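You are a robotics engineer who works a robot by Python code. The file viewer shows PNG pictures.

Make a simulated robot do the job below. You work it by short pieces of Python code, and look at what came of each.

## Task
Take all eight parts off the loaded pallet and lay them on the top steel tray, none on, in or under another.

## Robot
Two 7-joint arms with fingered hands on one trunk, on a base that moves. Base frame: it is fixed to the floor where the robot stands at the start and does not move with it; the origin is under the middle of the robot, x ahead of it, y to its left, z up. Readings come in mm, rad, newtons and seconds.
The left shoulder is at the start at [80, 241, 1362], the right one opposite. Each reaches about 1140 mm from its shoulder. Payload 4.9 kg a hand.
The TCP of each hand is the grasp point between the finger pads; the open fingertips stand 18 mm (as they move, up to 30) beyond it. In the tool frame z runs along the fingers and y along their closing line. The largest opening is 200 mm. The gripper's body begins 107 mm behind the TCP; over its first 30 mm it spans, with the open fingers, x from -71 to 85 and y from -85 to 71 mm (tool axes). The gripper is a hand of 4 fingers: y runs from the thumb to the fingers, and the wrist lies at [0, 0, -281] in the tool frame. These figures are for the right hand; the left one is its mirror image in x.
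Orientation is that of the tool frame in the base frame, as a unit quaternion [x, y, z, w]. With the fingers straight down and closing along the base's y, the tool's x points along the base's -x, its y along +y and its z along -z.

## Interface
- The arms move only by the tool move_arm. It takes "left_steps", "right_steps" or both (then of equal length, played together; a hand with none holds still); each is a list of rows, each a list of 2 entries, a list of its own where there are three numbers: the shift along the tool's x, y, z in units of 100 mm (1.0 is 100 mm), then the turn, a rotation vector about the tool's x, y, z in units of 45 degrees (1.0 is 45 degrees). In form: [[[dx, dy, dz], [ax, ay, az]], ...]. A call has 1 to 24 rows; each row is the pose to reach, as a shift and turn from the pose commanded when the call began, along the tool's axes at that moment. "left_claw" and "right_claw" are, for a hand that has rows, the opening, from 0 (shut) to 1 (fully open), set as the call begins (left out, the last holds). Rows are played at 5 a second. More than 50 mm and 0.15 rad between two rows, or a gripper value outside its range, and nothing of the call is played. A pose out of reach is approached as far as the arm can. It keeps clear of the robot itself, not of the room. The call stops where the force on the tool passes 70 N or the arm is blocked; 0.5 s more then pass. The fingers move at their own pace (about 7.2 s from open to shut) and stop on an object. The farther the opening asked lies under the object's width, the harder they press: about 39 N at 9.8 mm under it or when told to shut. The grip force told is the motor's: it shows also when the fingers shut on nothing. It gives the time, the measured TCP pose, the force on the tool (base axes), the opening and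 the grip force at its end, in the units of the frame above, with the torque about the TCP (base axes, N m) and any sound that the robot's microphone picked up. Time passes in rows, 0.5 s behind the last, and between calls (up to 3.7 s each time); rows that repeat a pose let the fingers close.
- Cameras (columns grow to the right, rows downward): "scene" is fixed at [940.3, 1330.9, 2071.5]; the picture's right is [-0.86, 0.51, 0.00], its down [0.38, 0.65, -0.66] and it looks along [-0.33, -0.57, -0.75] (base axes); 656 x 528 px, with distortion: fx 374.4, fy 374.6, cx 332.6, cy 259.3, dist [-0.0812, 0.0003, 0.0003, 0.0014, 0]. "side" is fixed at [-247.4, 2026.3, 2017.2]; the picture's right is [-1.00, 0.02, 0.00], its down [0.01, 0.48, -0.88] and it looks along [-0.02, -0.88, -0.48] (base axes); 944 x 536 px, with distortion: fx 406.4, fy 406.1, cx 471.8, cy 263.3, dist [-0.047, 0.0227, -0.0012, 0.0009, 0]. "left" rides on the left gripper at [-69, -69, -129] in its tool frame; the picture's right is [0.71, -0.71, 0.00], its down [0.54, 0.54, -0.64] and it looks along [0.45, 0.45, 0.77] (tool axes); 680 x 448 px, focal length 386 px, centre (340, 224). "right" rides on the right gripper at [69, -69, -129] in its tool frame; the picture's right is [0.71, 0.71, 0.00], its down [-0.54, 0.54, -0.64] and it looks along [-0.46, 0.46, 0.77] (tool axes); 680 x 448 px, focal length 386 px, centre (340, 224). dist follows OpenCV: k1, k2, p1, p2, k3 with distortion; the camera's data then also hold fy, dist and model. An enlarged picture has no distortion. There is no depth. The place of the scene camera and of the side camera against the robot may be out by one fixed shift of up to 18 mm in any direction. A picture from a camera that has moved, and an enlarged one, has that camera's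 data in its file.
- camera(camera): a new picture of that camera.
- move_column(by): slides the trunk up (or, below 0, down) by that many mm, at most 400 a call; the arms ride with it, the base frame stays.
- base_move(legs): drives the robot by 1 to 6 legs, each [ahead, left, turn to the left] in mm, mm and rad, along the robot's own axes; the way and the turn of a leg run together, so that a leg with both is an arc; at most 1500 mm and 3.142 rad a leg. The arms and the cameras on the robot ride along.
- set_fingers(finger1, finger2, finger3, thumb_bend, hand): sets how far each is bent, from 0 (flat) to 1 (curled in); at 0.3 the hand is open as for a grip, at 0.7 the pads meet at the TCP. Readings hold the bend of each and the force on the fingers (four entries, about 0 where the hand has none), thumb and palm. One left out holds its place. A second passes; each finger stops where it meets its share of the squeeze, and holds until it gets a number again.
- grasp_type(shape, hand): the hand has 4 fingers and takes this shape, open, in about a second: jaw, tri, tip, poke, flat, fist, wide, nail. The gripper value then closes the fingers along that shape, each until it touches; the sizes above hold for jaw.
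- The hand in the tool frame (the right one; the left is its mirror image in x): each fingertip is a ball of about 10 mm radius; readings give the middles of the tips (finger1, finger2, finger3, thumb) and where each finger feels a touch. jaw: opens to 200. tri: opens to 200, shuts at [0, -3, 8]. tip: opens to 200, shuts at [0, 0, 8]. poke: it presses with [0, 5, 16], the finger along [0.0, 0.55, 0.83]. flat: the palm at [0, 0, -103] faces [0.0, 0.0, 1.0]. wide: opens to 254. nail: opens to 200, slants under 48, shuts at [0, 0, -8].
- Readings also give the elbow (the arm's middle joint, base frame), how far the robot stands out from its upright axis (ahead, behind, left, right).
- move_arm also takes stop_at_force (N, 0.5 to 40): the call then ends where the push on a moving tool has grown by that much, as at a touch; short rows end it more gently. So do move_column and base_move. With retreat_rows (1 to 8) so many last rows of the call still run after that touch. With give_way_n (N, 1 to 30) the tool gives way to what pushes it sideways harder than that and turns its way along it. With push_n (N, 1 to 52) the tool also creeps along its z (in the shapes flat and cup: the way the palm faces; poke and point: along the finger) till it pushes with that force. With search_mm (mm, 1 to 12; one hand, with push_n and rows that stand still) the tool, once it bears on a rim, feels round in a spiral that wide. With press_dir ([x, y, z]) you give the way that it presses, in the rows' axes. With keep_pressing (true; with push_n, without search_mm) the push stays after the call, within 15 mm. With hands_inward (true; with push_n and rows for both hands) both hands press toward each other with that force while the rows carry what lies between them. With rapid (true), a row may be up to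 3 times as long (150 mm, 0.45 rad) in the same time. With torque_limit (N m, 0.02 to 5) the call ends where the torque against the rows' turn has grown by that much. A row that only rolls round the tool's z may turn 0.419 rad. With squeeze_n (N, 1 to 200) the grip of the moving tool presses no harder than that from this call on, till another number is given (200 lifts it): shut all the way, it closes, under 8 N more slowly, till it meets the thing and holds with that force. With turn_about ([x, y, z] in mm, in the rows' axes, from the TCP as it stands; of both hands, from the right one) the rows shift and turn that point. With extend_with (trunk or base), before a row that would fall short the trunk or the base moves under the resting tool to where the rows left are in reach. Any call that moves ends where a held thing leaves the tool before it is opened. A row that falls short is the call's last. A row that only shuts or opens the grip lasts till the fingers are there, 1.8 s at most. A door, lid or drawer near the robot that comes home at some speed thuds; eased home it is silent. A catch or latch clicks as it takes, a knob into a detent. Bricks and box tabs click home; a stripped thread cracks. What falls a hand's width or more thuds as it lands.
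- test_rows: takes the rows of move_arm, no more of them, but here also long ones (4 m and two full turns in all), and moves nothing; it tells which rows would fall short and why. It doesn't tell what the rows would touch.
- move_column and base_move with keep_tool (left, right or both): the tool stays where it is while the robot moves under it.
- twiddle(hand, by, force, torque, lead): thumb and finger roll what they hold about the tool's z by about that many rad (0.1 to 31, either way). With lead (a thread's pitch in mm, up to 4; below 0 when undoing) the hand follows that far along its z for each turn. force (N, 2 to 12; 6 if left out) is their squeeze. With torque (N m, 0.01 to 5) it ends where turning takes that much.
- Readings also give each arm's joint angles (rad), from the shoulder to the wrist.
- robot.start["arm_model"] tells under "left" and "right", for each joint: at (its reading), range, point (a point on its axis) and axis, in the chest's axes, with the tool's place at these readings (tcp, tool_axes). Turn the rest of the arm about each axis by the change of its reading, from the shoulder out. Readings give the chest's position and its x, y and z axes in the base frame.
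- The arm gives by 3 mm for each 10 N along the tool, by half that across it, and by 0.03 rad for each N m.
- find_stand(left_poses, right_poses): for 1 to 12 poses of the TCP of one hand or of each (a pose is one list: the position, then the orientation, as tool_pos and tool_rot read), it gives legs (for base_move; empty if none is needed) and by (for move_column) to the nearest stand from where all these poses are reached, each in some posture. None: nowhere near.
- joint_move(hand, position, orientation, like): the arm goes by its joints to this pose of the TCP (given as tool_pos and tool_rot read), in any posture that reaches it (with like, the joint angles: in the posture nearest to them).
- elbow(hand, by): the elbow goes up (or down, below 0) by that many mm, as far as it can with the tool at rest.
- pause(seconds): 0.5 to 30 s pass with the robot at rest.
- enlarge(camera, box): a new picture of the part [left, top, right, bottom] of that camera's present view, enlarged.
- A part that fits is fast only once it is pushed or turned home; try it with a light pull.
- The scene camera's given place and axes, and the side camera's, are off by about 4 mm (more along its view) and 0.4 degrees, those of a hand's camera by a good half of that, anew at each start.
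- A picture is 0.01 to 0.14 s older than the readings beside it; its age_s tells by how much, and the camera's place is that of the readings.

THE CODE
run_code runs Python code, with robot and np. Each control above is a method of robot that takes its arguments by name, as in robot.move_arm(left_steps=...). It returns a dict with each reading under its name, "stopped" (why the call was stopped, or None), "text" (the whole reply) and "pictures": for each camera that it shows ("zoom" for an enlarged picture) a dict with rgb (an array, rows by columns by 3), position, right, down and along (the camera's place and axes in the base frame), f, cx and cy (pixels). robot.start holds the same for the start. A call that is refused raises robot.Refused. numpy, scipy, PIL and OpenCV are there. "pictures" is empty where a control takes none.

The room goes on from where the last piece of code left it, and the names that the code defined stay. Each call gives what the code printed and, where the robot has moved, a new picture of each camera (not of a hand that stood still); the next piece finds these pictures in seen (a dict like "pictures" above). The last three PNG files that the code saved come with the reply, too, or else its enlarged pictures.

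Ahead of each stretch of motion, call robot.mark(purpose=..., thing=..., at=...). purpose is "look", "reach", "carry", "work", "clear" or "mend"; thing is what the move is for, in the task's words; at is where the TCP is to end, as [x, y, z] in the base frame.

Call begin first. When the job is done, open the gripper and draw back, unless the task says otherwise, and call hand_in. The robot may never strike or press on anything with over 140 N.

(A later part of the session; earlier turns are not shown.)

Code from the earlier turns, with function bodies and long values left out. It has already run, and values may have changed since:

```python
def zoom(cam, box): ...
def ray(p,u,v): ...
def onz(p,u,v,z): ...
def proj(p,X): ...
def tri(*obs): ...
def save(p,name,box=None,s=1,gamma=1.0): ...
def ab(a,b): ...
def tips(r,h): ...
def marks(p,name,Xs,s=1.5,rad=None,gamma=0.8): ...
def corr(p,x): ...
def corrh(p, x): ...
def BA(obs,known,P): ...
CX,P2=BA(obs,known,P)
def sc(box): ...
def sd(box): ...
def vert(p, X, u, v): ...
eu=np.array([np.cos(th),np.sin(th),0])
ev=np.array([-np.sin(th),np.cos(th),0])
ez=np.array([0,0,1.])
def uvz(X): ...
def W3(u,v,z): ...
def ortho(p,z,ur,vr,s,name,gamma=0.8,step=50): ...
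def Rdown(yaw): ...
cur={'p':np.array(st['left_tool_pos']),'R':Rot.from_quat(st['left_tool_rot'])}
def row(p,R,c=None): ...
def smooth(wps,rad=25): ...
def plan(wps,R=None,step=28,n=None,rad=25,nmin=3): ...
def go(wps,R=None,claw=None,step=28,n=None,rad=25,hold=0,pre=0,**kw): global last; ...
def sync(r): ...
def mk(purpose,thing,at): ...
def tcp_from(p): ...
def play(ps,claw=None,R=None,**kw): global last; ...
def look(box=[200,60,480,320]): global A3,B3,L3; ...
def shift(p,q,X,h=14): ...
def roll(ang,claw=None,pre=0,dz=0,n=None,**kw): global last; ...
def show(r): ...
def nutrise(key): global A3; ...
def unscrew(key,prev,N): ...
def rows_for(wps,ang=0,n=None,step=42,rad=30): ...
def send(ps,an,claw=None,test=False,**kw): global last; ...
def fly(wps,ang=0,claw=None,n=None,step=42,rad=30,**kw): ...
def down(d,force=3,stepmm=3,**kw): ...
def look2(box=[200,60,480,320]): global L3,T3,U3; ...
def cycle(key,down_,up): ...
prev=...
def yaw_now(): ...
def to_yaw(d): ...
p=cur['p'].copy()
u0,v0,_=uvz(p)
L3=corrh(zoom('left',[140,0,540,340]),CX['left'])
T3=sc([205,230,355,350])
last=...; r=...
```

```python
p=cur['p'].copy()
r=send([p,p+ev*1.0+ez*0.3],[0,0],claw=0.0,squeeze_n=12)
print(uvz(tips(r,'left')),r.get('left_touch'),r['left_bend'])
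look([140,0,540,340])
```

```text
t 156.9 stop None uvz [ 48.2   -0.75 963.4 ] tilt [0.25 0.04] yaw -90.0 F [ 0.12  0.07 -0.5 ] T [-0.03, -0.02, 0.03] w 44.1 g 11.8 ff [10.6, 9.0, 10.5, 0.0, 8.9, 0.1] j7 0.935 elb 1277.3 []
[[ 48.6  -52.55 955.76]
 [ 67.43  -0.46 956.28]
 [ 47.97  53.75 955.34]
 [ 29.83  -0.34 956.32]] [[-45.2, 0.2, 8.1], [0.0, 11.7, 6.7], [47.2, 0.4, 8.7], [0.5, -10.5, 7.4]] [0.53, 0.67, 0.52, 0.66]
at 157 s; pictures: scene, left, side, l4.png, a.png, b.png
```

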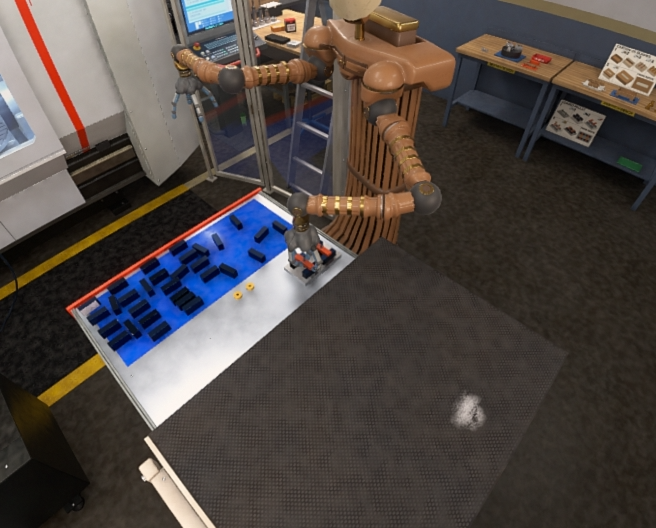

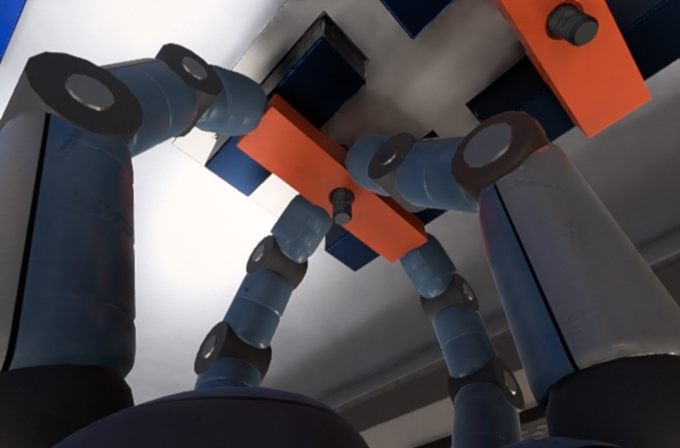

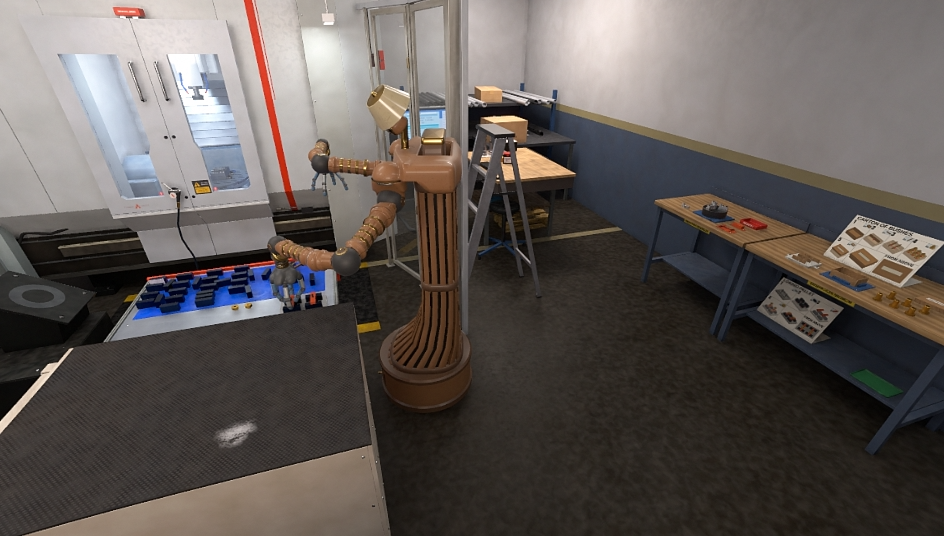

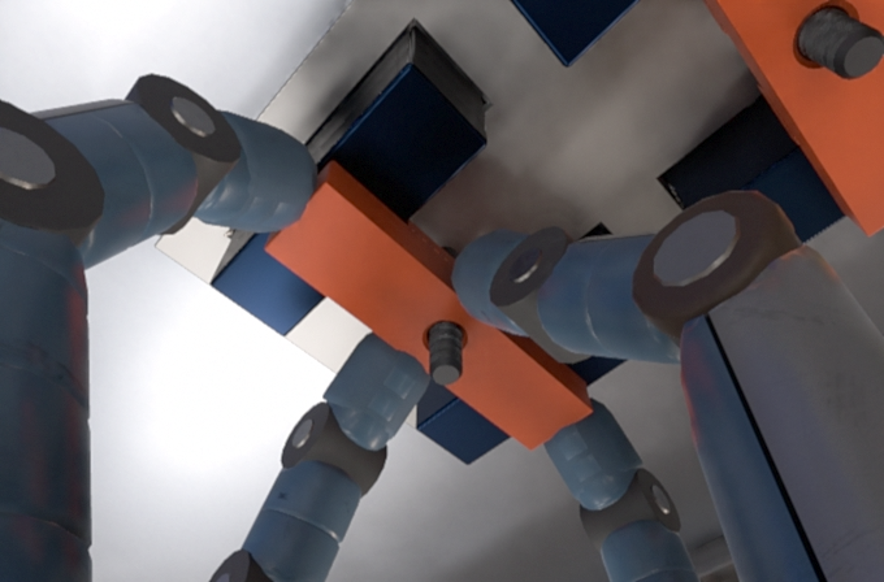

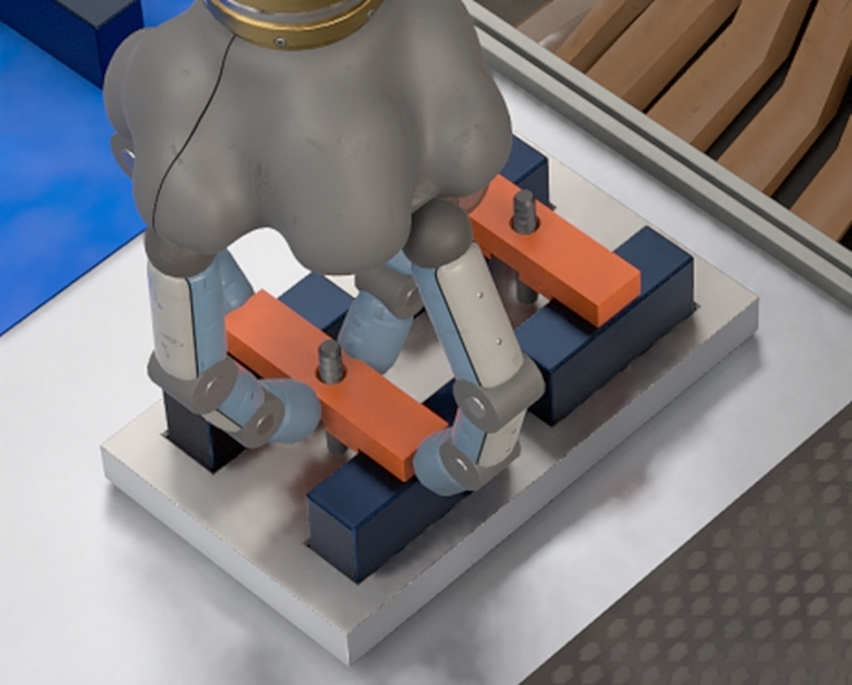

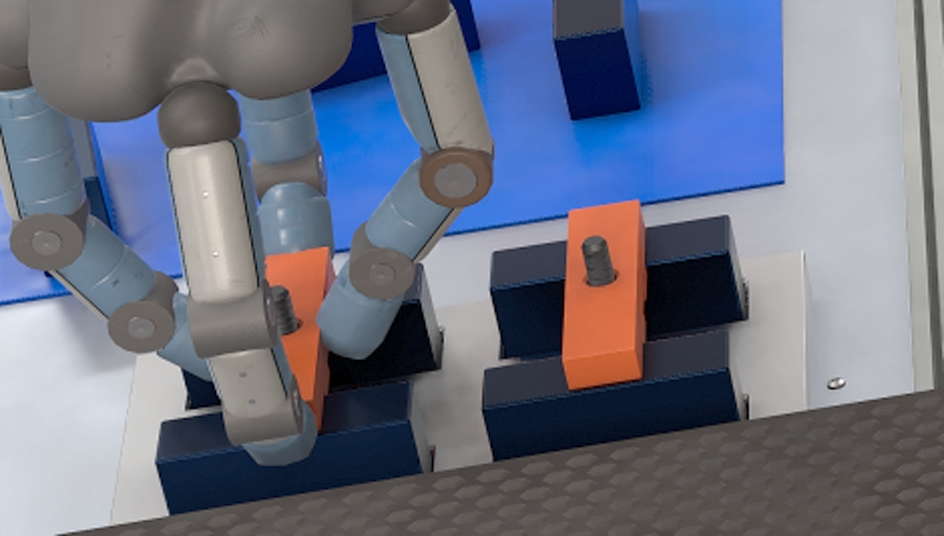

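```python
mk('carry','far strap to the top steel tray',W3(324,30,920))
p=cur['p'].copy()
r=send([p+ez*d for d in (3,8,13,18,23,28)],np.zeros(6),stop_at_force=12)
print(r.get('left_touch'))
A3=sc([275,228,350,288]); save(A3,'c.png',s=1.3,gamma=.7)
if r['stopped'] is None and min(np.array(r['left_finger forces'])[[0,1,2,4]])>4 and r['left_ft_force'][2]>-4:
    u0,v0,_=uvz(cur['p'])
    r=fly([W3(u0,v0,1015),W3(324,30,985),W3(324,30,927)],n=15,rad=22)
    if r['stopped'] is None: r=down(11)
    print(r.get('left_touch'))
L3=corrh(zoom('left',[140,0,540,340]),CX['left']); save(L3,'l4.png',s=1.3,gamma=.8)
T3=sc([205,230,355,350]); save(T3,'a.png',s=1.6,gamma=.8)
```

```text
t 158.6 stop None uvz [ 48.34  -1.32 992.9 ] tilt [0.25 0.04] yaw -90.0 F [ 0.14 -0.57 -2.  ] T [0.01, -0.03, -0.01] w 44.1 g 11.7 ff [10.8, 9.0, 10.5, 0.0, 9.0, 0.0] j7 0.941 elb 1289.6 []
[[-45.1, -0.2, 8.0], [0.4, 12.6, 7.3], [47.3, -0.3, 7.7], [-0.4, -10.2, 6.5]]
t 162.0 stop None uvz [323.76  28.53 927.3 ] tilt [0.25 0.04] yaw -90.0 F [ 0.39 -0.43 -1.9 ] T [0.01, 0.0, 0.0] w 43.2 g 11.9 ff [10.9, 8.5, 10.9, 0.1, 7.5, 0.0] j7 0.368 elb 1274.3 []
t 163.4 stop stopped in row 4 (left hand): the force on the tool changed by as much as was asked; the commanded pose now lies on the row's line, as far along as the tool got uvz [322.6   30.56 920.6 ] tilt [0.25 0.04] yaw -90.0 F [-0.6  -0.24 -0.3 ] T [0.03, 0.0, 0.01] w 43.2 g 11.9 ff [11.1, 8.9, 10.9, 0.0, 8.0, 0.0] j7 0.367 elb 1271.2 []
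[[-44.6, 0.7, 8.2], [-0.3, 12.2, 7.5], [47.7, -0.3, 8.2], [0.0, -10.0, 7.4]]
at 163 s; pictures: scene, left, side, c.png, l4.png, a.png
```

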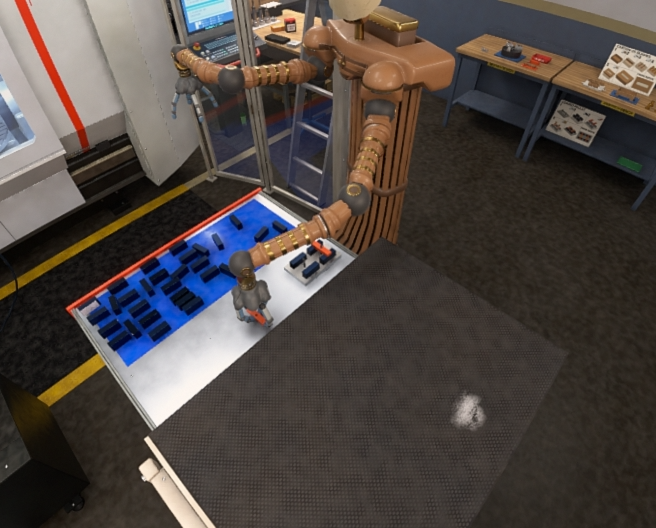

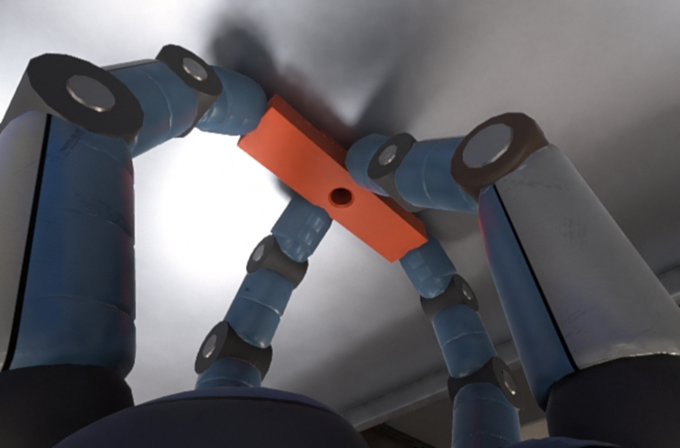

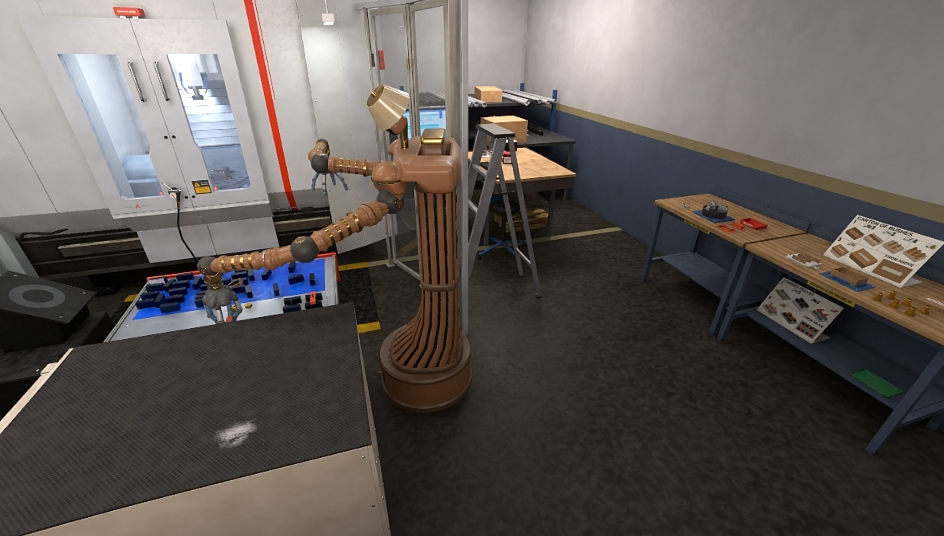

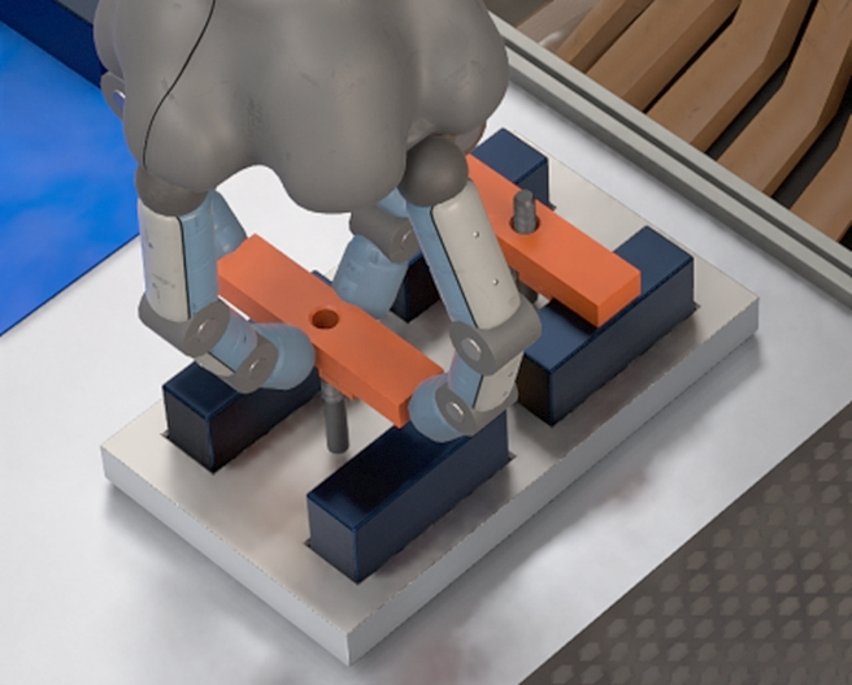

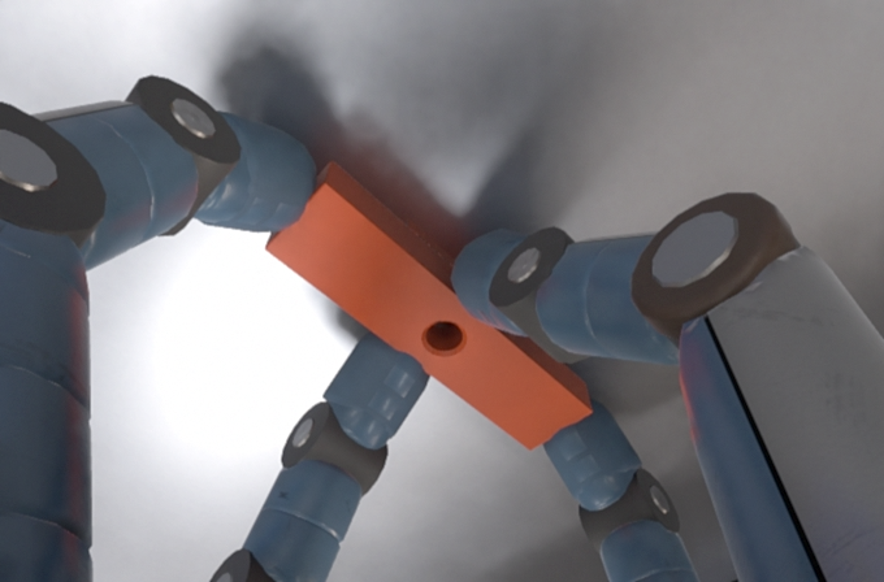

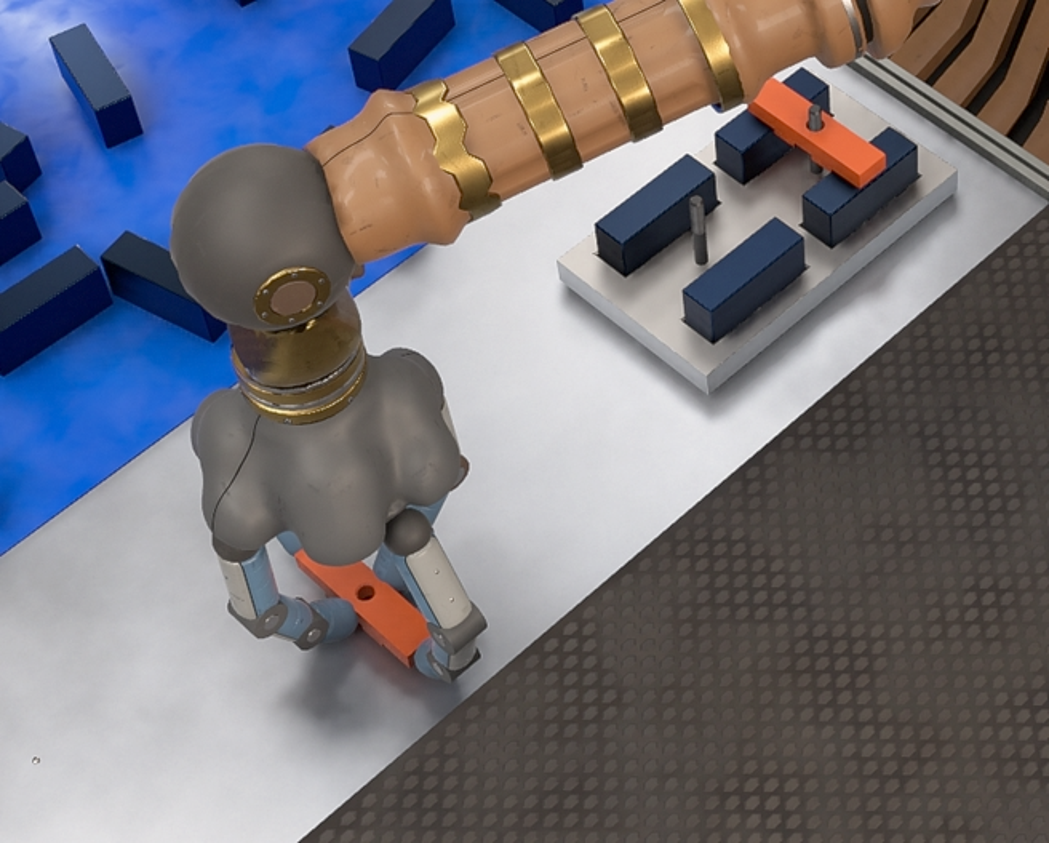

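```python
mk('clear','far strap',W3(323,30,960))
p=cur['p'].copy(); u0,v0,_=uvz(p)
r=send([p]*4,[0]*4,claw=0.58)
print(r['left_fingertips'],r.get('left_touch'))
ft=np.array(r['left_fingertips'])
if max(r['left_finger forces'])<1.5 and ft[2,0]-ft[0,0]>118:
    mk('reach','near strap on the loaded pallet',W3(-48,0,962.7))
    r=fly([W3(u0,v0,1015),W3(-48,0,1035),W3(-48,0,963.7)],n=20,rad=35)
    print(uvz(tips(r,'left')))
L3=corrh(zoom('left',[140,0,540,340]),CX['left']); marks(L3,'l4.png',[P2[k] for k in P2 if k.startswith('strapN')],s=1.5)
T3=sc([205,230,355,350]); save(T3,'a.png',s=1.6,gamma=.8)
```

```text
t 167.0 stop None uvz [323.12  29.88 920.6 ] tilt [0.25 0.04] yaw -90.0 F [-0.14  0.06 -0.03] T [0.01, -0.04, 0.04] w 116.0 g 0.1 ff [0.0, 0.1, 0.0, 0.0, 0.0, 0.0] j7 0.363 elb 1270.5 []
[[-69.2, -0.3, 7.4], [-0.4, 67.7, 7.5], [68.0, 0.2, 8.4], [-0.1, -67.7, 7.5]] None
t 171.3 stop None uvz [-47.35  -1.3  963.1 ] tilt [0.34 0.11] yaw -90.0 F [ 0.02 -0.63  2.1 ] T [0.0, -0.07, 0.04] w 115.9 g 0.0 ff [0.0, 1.1, 0.1, 0.1, 0.1, 0.0] j7 1.04 elb 1258.8 []
[[ -47.05  -69.48  955.87]
 [  20.4    -1.72  956.01]
 [ -47.05   66.72  954.83]
 [-115.     -1.34  955.19]]
at 171 s; pictures: scene, left, side, l4.png, a.png
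```

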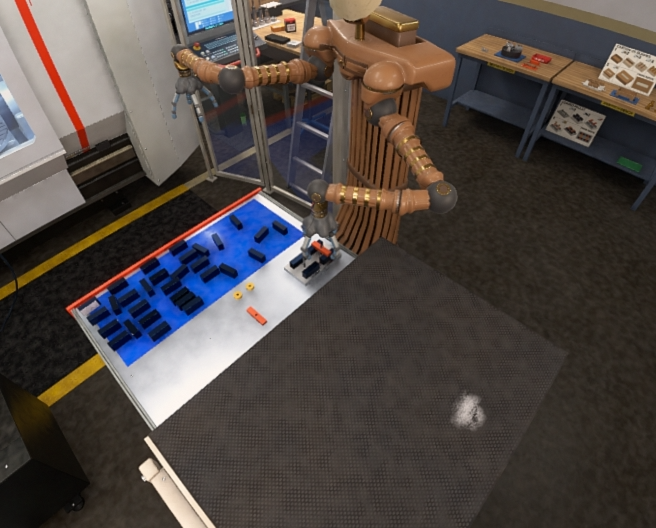

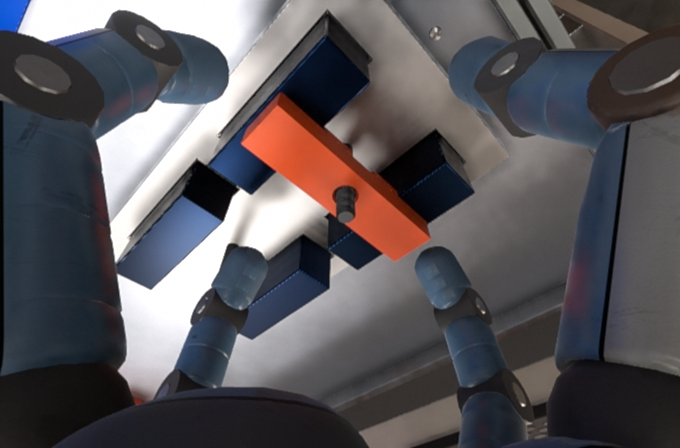

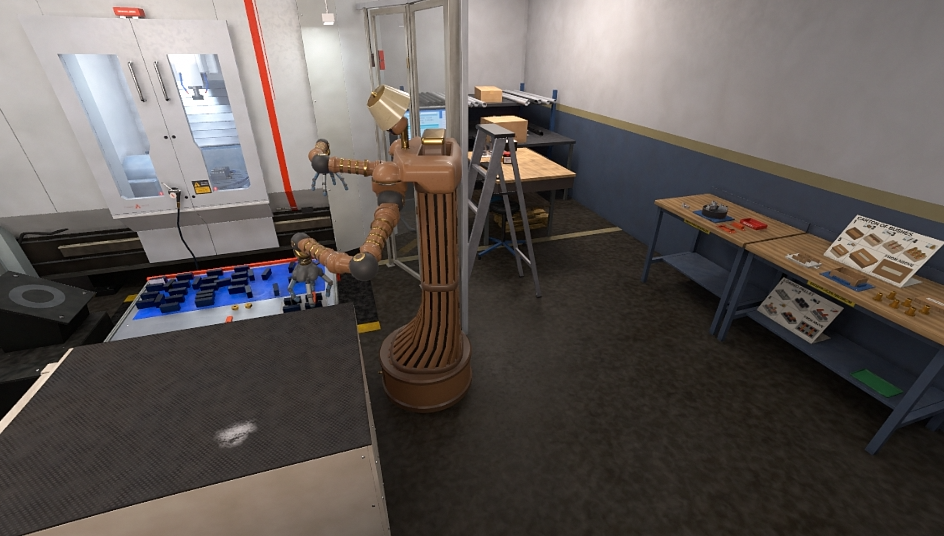

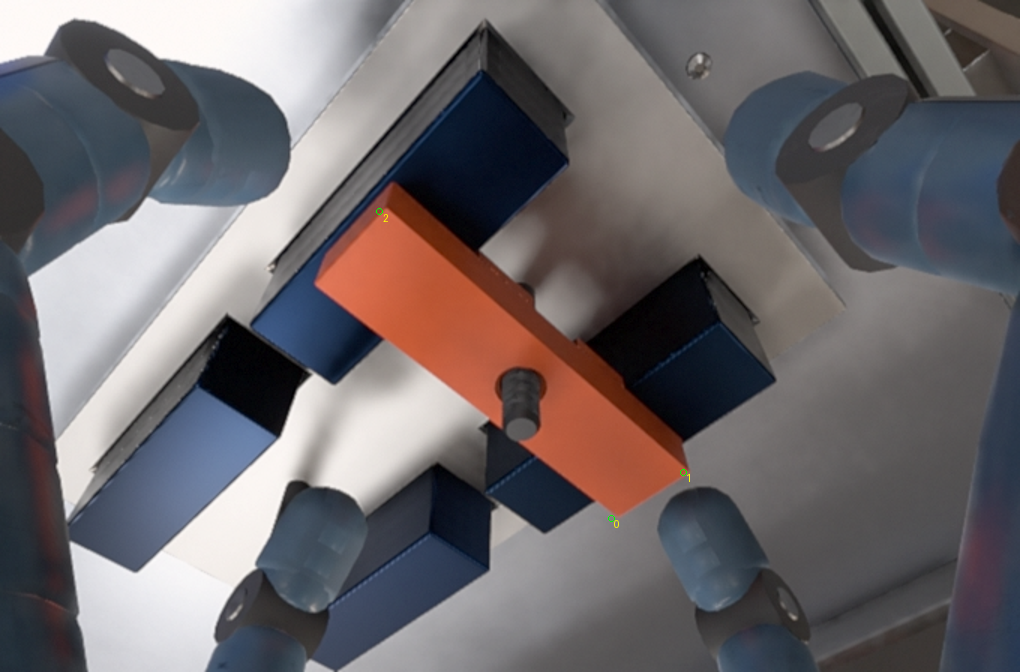

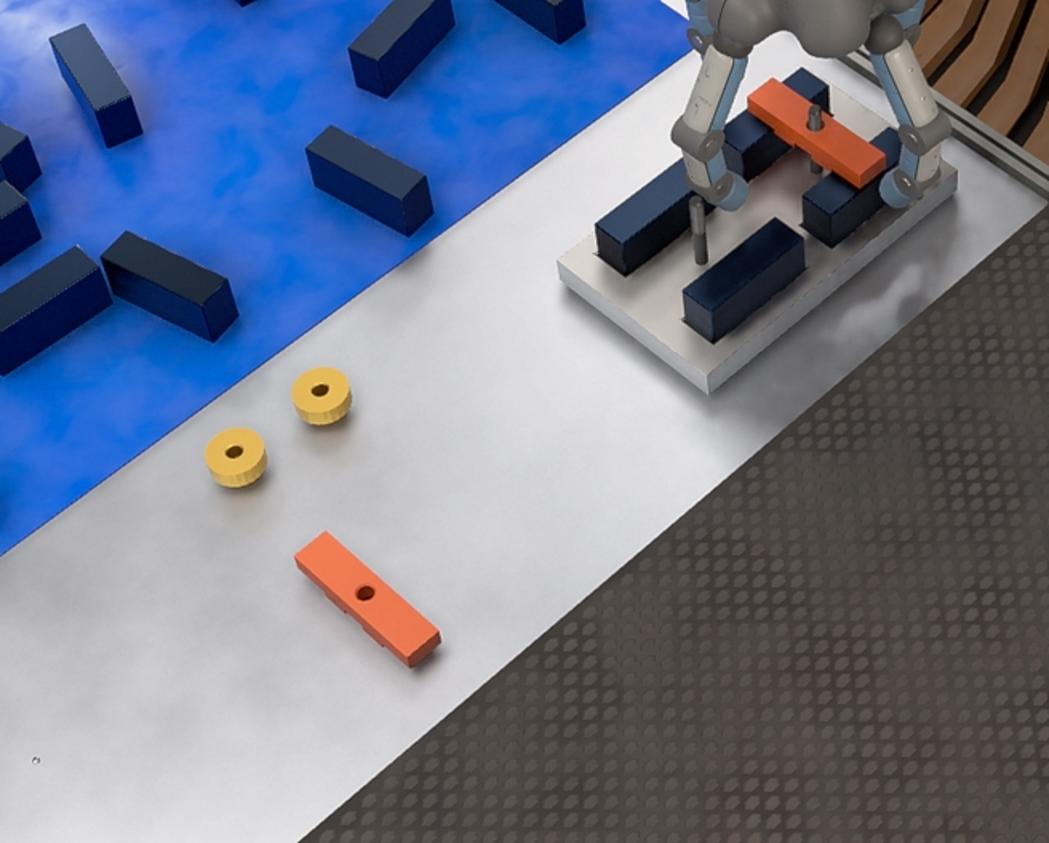

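```python
p=cur['p']-eu*0.8+ev*0.8-ez*0.3
r=send([p]*4,[0]*4,claw=0.0,squeeze_n=12)
print(uvz(tips(r,'left')),r.get('left_touch'))
def held(r,f=4): return min(np.array(r['left_finger forces'])[[0,1,2,4]])>f
if not held(r):
    r=send([p],[0],claw=0.0); print(uvz(tips(r,'left')),r.get('left_touch'))
if held(r):
    mk('carry','near strap to the top steel tray',W3(230,30,920))
    r=send([p+ez*d for d in (3,8,13,18,23,28)],np.zeros(6),stop_at_force=12)
    if r['stopped'] is None and held(r) and r['left_ft_force'][2]>-4:
        u0,v0,_=uvz(cur['p'])
        r=fly([W3(u0,v0,1020),W3(230,30,1005),W3(230,30,927)],n=16,rad=25)
        if r['stopped'] is None: r=down(11)
        print(r.get('left_touch'))
L3=corrh(zoom('left',[140,0,540,340]),CX['left']); save(L3,'l4.png',s=1.3,gamma=.8)
T3=sc([205,230,355,350]); save(T3,'a.png',s=1.6,gamma=.8)
```

```text
t 172.6 stop None uvz [-49.52  -0.53 962.6 ] tilt [0.25 0.04] yaw -89.9 F [0.17 0.19 0.04] T [-0.01, 0.01, 0.02] w 83.3 g 0.1 ff [1.5, 0.1, 0.9, 0.0, 0.1, 0.1] j7 1.038 elb 1257.5 []
[[-49.72 -53.42 953.46]
 [  2.72  -0.87 954.93]
 [-49.83  54.98 953.14]
 [-99.78  -0.57 953.98]] [[-45.4, -0.2, 8.2], None, [47.8, -0.3, 9.7], None]
t 173.4 stop None uvz [-49.45  -0.65 962.5 ] tilt [0.25 0.04] yaw -89.9 F [ 0.07  0.17 -0.1 ] T [0.01, 0.0, -0.01] w 66.2 g 0.0 ff [0.2, 0.1, 0.4, 0.0, 0.0, 0.0] j7 1.04 elb 1257.5 []
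[[-49.66 -54.44 954.66]
 [ -9.91  -0.51 954.07]
 [-49.17  56.46 954.15]
 [-86.32  -0.58 954.34]] [[-43.4, 0.5, 8.0], None, [48.4, 0.1, 9.3], None]
at 174 s; pictures: scene, left, side, l4.png, a.png
```

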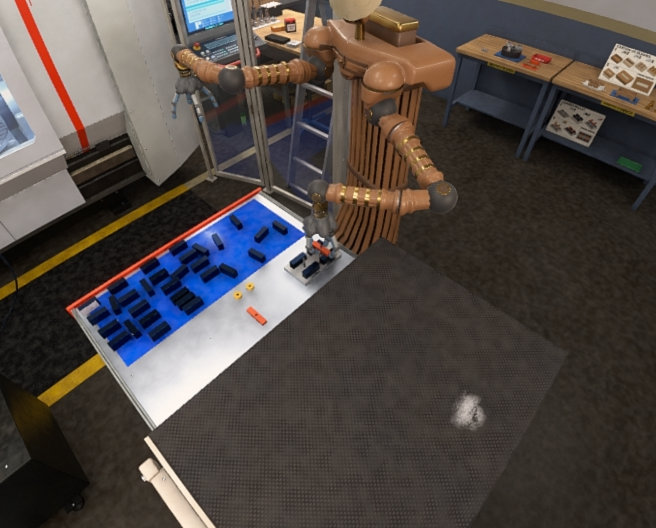

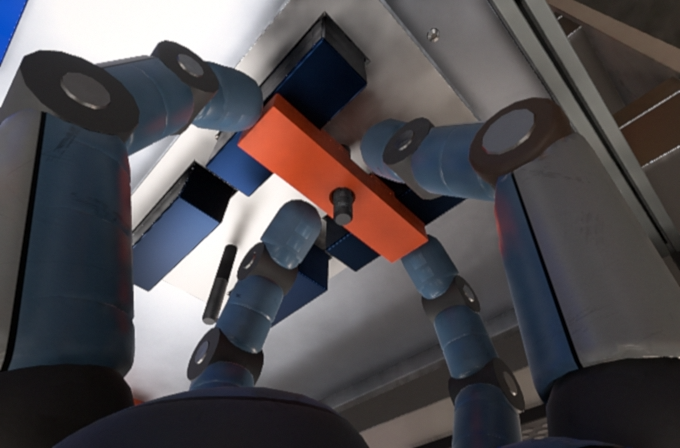

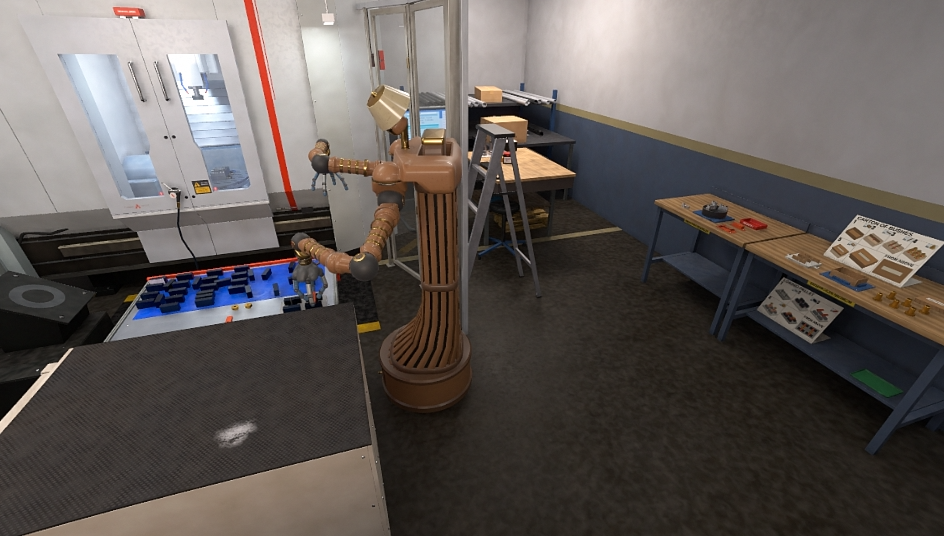

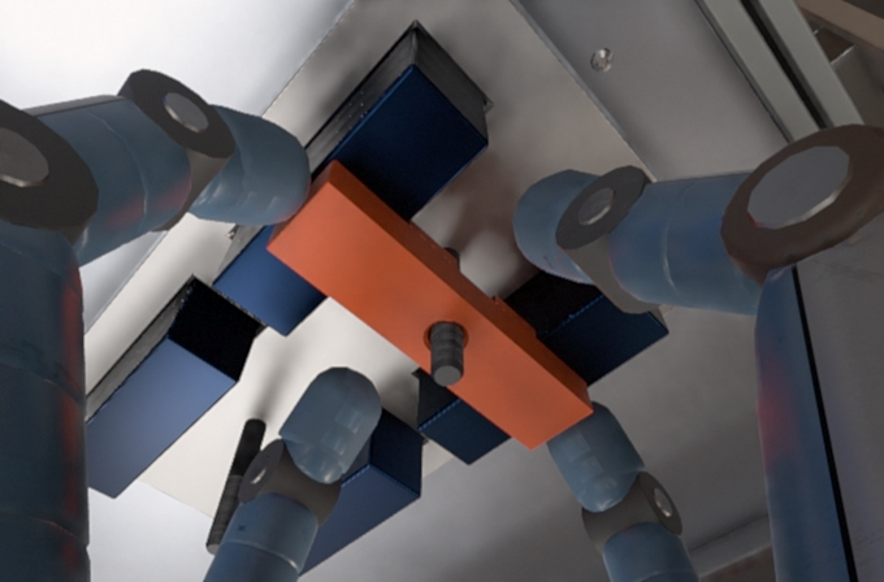

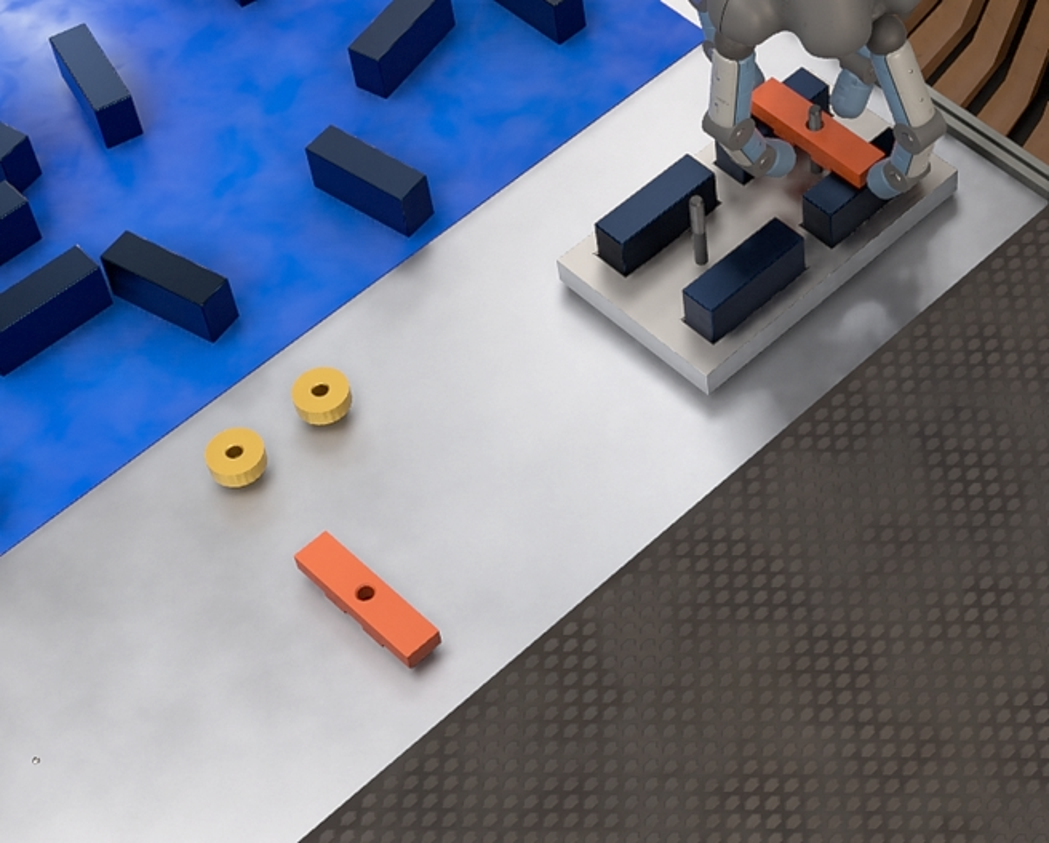

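```python
p=cur['p'].copy()
r=send([p]*5,[0]*5,claw=0.0); print(uvz(tips(r,'left')),r.get('left_touch'))
if not held(r):
    r=send([p],[0],claw=0.0); print(uvz(tips(r,'left')),r.get('left_touch'))
if held(r):
    mk('carry','near strap to the top steel tray',W3(230,30,920))
    r=send([p+ez*d for d in (3,8,13,18,23,28)],np.zeros(6),stop_at_force=12)
    if r['stopped'] is None and held(r) and r['left_ft_force'][2]>-4:
        u0,v0,_=uvz(cur['p'])
        r=fly([W3(u0,v0,1020),W3(230,30,1005),W3(230,30,927)],n=16,rad=25)
        if r['stopped'] is None: r=down(11)
        print(r.get('left_touch'))
L3=corrh(zoom('left',[140,0,540,340]),CX['left']); save(L3,'l4.png',s=1.3,gamma=.8)
T3=sc([205,230,355,350]); save(T3,'a.png',s=1.6,gamma=.8)
```

```text
t 175.7 stop None uvz [-47.08  -0.75 960.5 ] tilt [0.25 0.04] yaw -89.9 F [0.02 0.23 0.14] T [-0.01, -0.03, 0.01] w 41.2 g 11.8 ff [10.2, 10.8, 10.8, 0.1, 10.1, 0.0] j7 1.038 elb 1257.5 []
[[-46.79 -51.64 952.66]
 [-27.44  -0.63 953.09]
 [-46.5   54.26 952.64]
 [-64.15  -0.36 953.63]] [[-43.8, -0.6, 7.4], [-0.2, 11.7, 8.4], [48.2, -0.1, 8.1], [0.2, -9.8, 7.6]]
t 177.4 stop None uvz [-48.53   0.32 989.2 ] tilt [0.25 0.04] yaw -89.9 F [-0.15 -0.48 -2.1 ] T [0.03, 0.0, -0.03] w 41.2 g 12.3 ff [10.4, 10.8, 10.7, 0.0, 9.9, 0.1] j7 1.051 elb 1277.1 []
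t 181.0 stop None uvz [230.59  27.89 926.3 ] tilt [0.25 0.04] yaw -89.9 F [ 0.54  0.04 -2.  ] T [-0.01, 0.01, 0.01] w 41.0 g 12.2 ff [11.5, 11.6, 11.2, 0.0, 8.8, 0.0] j7 0.586 elb 1265.3 []
t 182.3 stop stopped in row 4 (left hand): the force on the tool changed by as much as was asked; the commanded pose now lies on the row's line, as far along as the tool got uvz [231.31  27.88 920.6 ] tilt [0.25 0.04] yaw -89.9 F [-0.63 -0.02 -2.3 ] T [0.02, 0.02, 0.01] w 41.0 g 12.2 ff [11.5, 11.7, 11.7, 0.1, 9.2, 0.1] j7 0.585 elb 1263.3 []
[[-43.9, 0.0, 7.1], [0.0, 11.8, 7.3], [48.2, 0.5, 8.1], [-0.1, -10.2, 8.1]]
at 182 s; pictures: scene, left, side, l4.png, a.png
```

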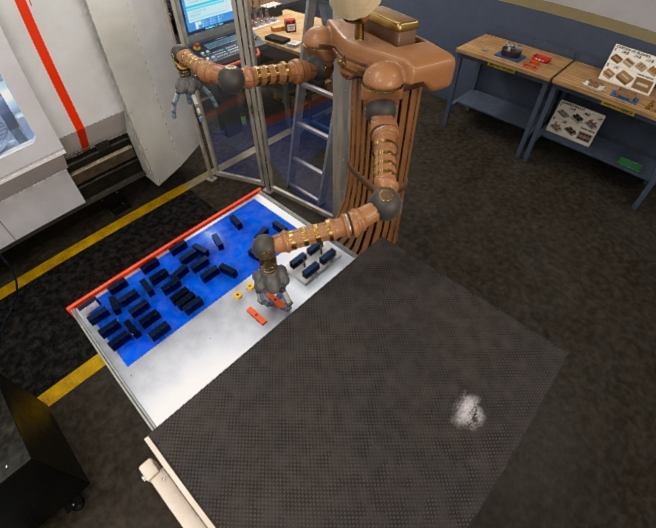

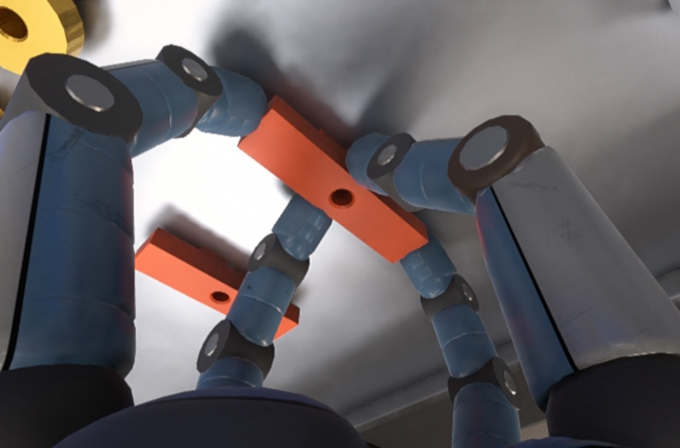

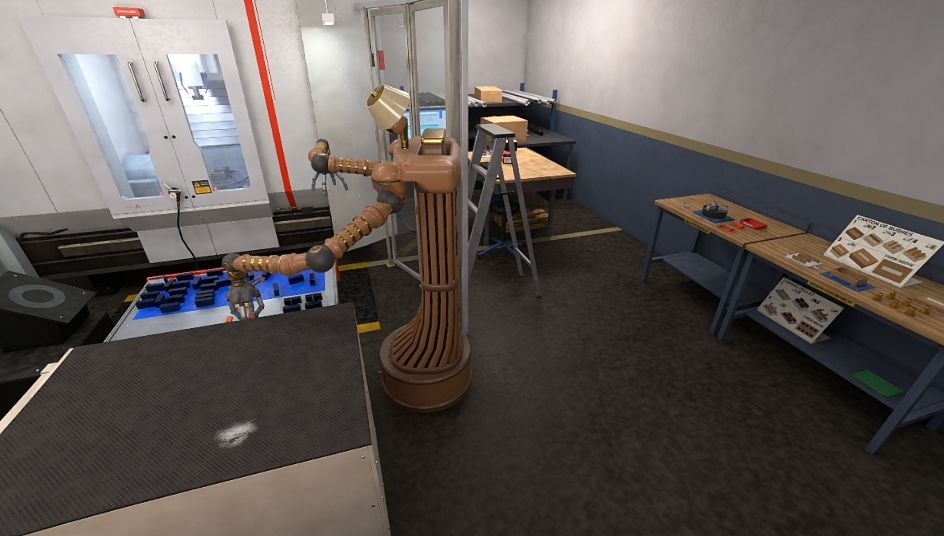

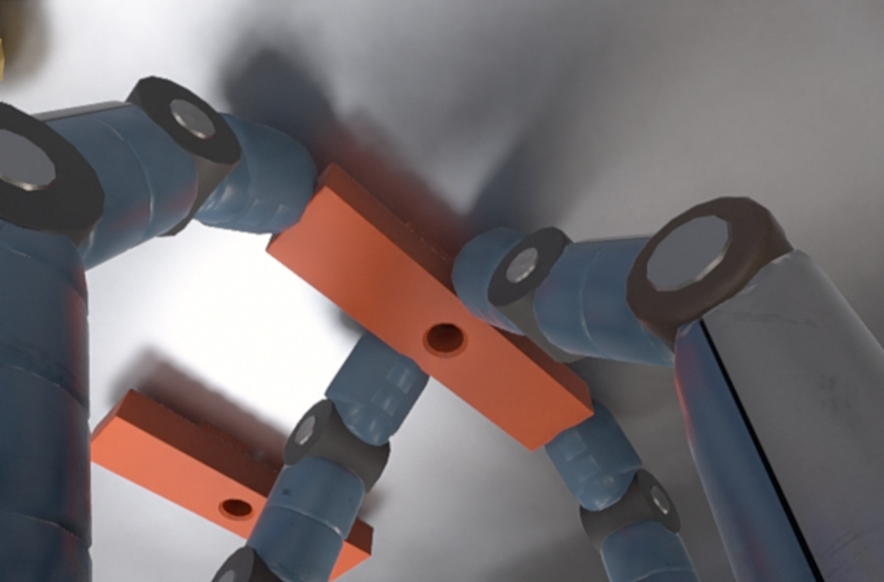

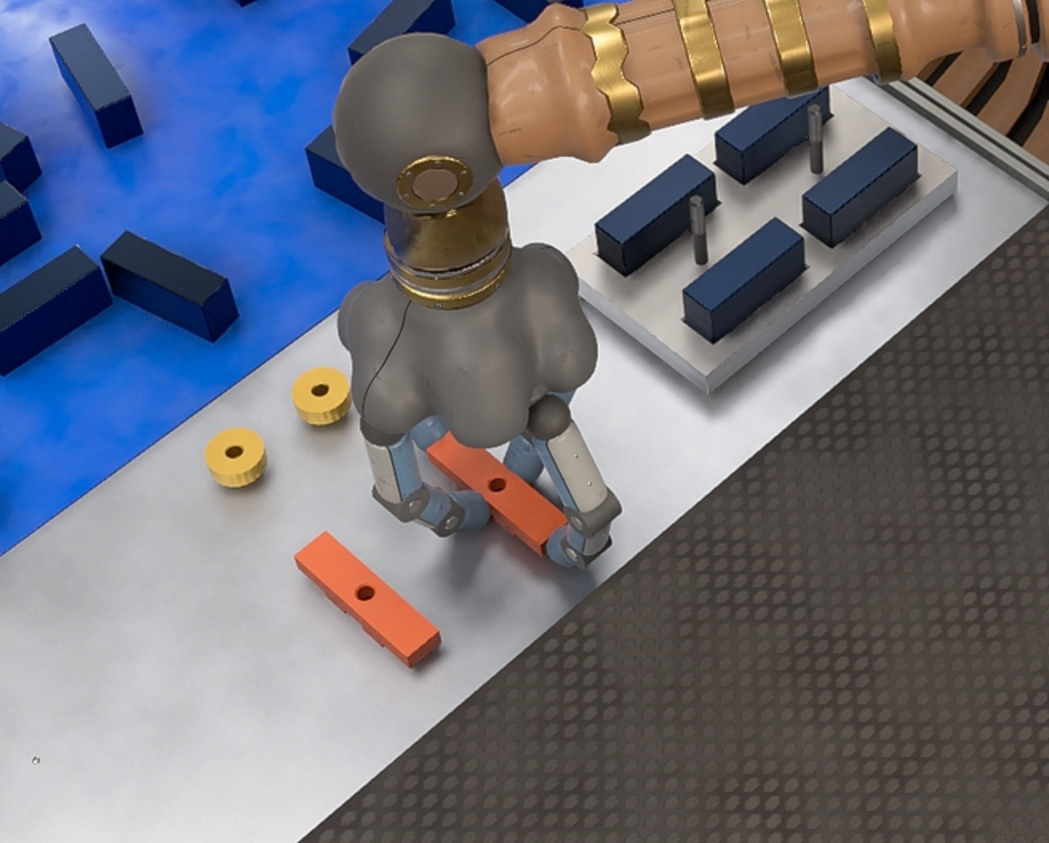

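```python
mk('clear','near strap',W3(231,28,960))
p=cur['p'].copy(); u0,v0,_=uvz(p)
r=send([p]*3,[0]*3,claw=0.53)
print(r['left_fingertips'],r.get('left_touch'))
ft=np.array(r['left_fingertips'])
if max(r['left_finger forces'])<1.5 and ft[2,0]-ft[0,0]>120:
    mk('reach','first block on the loaded pallet',W3(47.7,36,945))
    r=fly([W3(u0,v0,1012),W3(47.7,36,1012)],ang=to_yaw(-45),n=12,rad=45)
    print(uvz(tips(r,'left')))
L3=corrh(zoom('left',[140,0,540,340]),CX['left']); marks(L3,'l4.png',[P2[k] for k in P2 if k.startswith('b')],s=1.5)
T3=sc([205,230,355,350]); save(T3,'a.png',s=1.6,gamma=.8)
```

```text
t 185.6 stop None uvz [231.16  27.71 920.3 ] tilt [0.25 0.04] yaw -89.9 F [-0.05 -0.1   0.06] T [-0.04, -0.01, -0.04] w 107.5 g 0.0 ff [0.1, 0.0, 0.1, 0.0, 0.0, 0.0] j7 0.585 elb 1261.7 []
[[-64.9, -1.3, 7.8], [-0.2, 62.0, 7.6], [66.8, -0.2, 8.1], [0.2, -63.2, 8.2]] None
t 188.4 stop None uvz [  45.81   37.21 1011.3 ] tilt [0.08 0.35] yaw -45.0 F [-0.71  0.74 -0.1 ] T [0.03, -0.02, 0.04] w 105.6 g 0.0 ff [0.1, 0.0, 0.0, 0.0, 0.1, 0.0] j7 1.639 elb 1271.2 []
[[  90.34   -7.32 1003.19]
 [  89.84   80.92 1004.03]
 [   1.1    80.78 1003.81]
 [   0.96   -7.25 1002.76]]
at 188 s; pictures: scene, left, side, l4.png, a.png
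```

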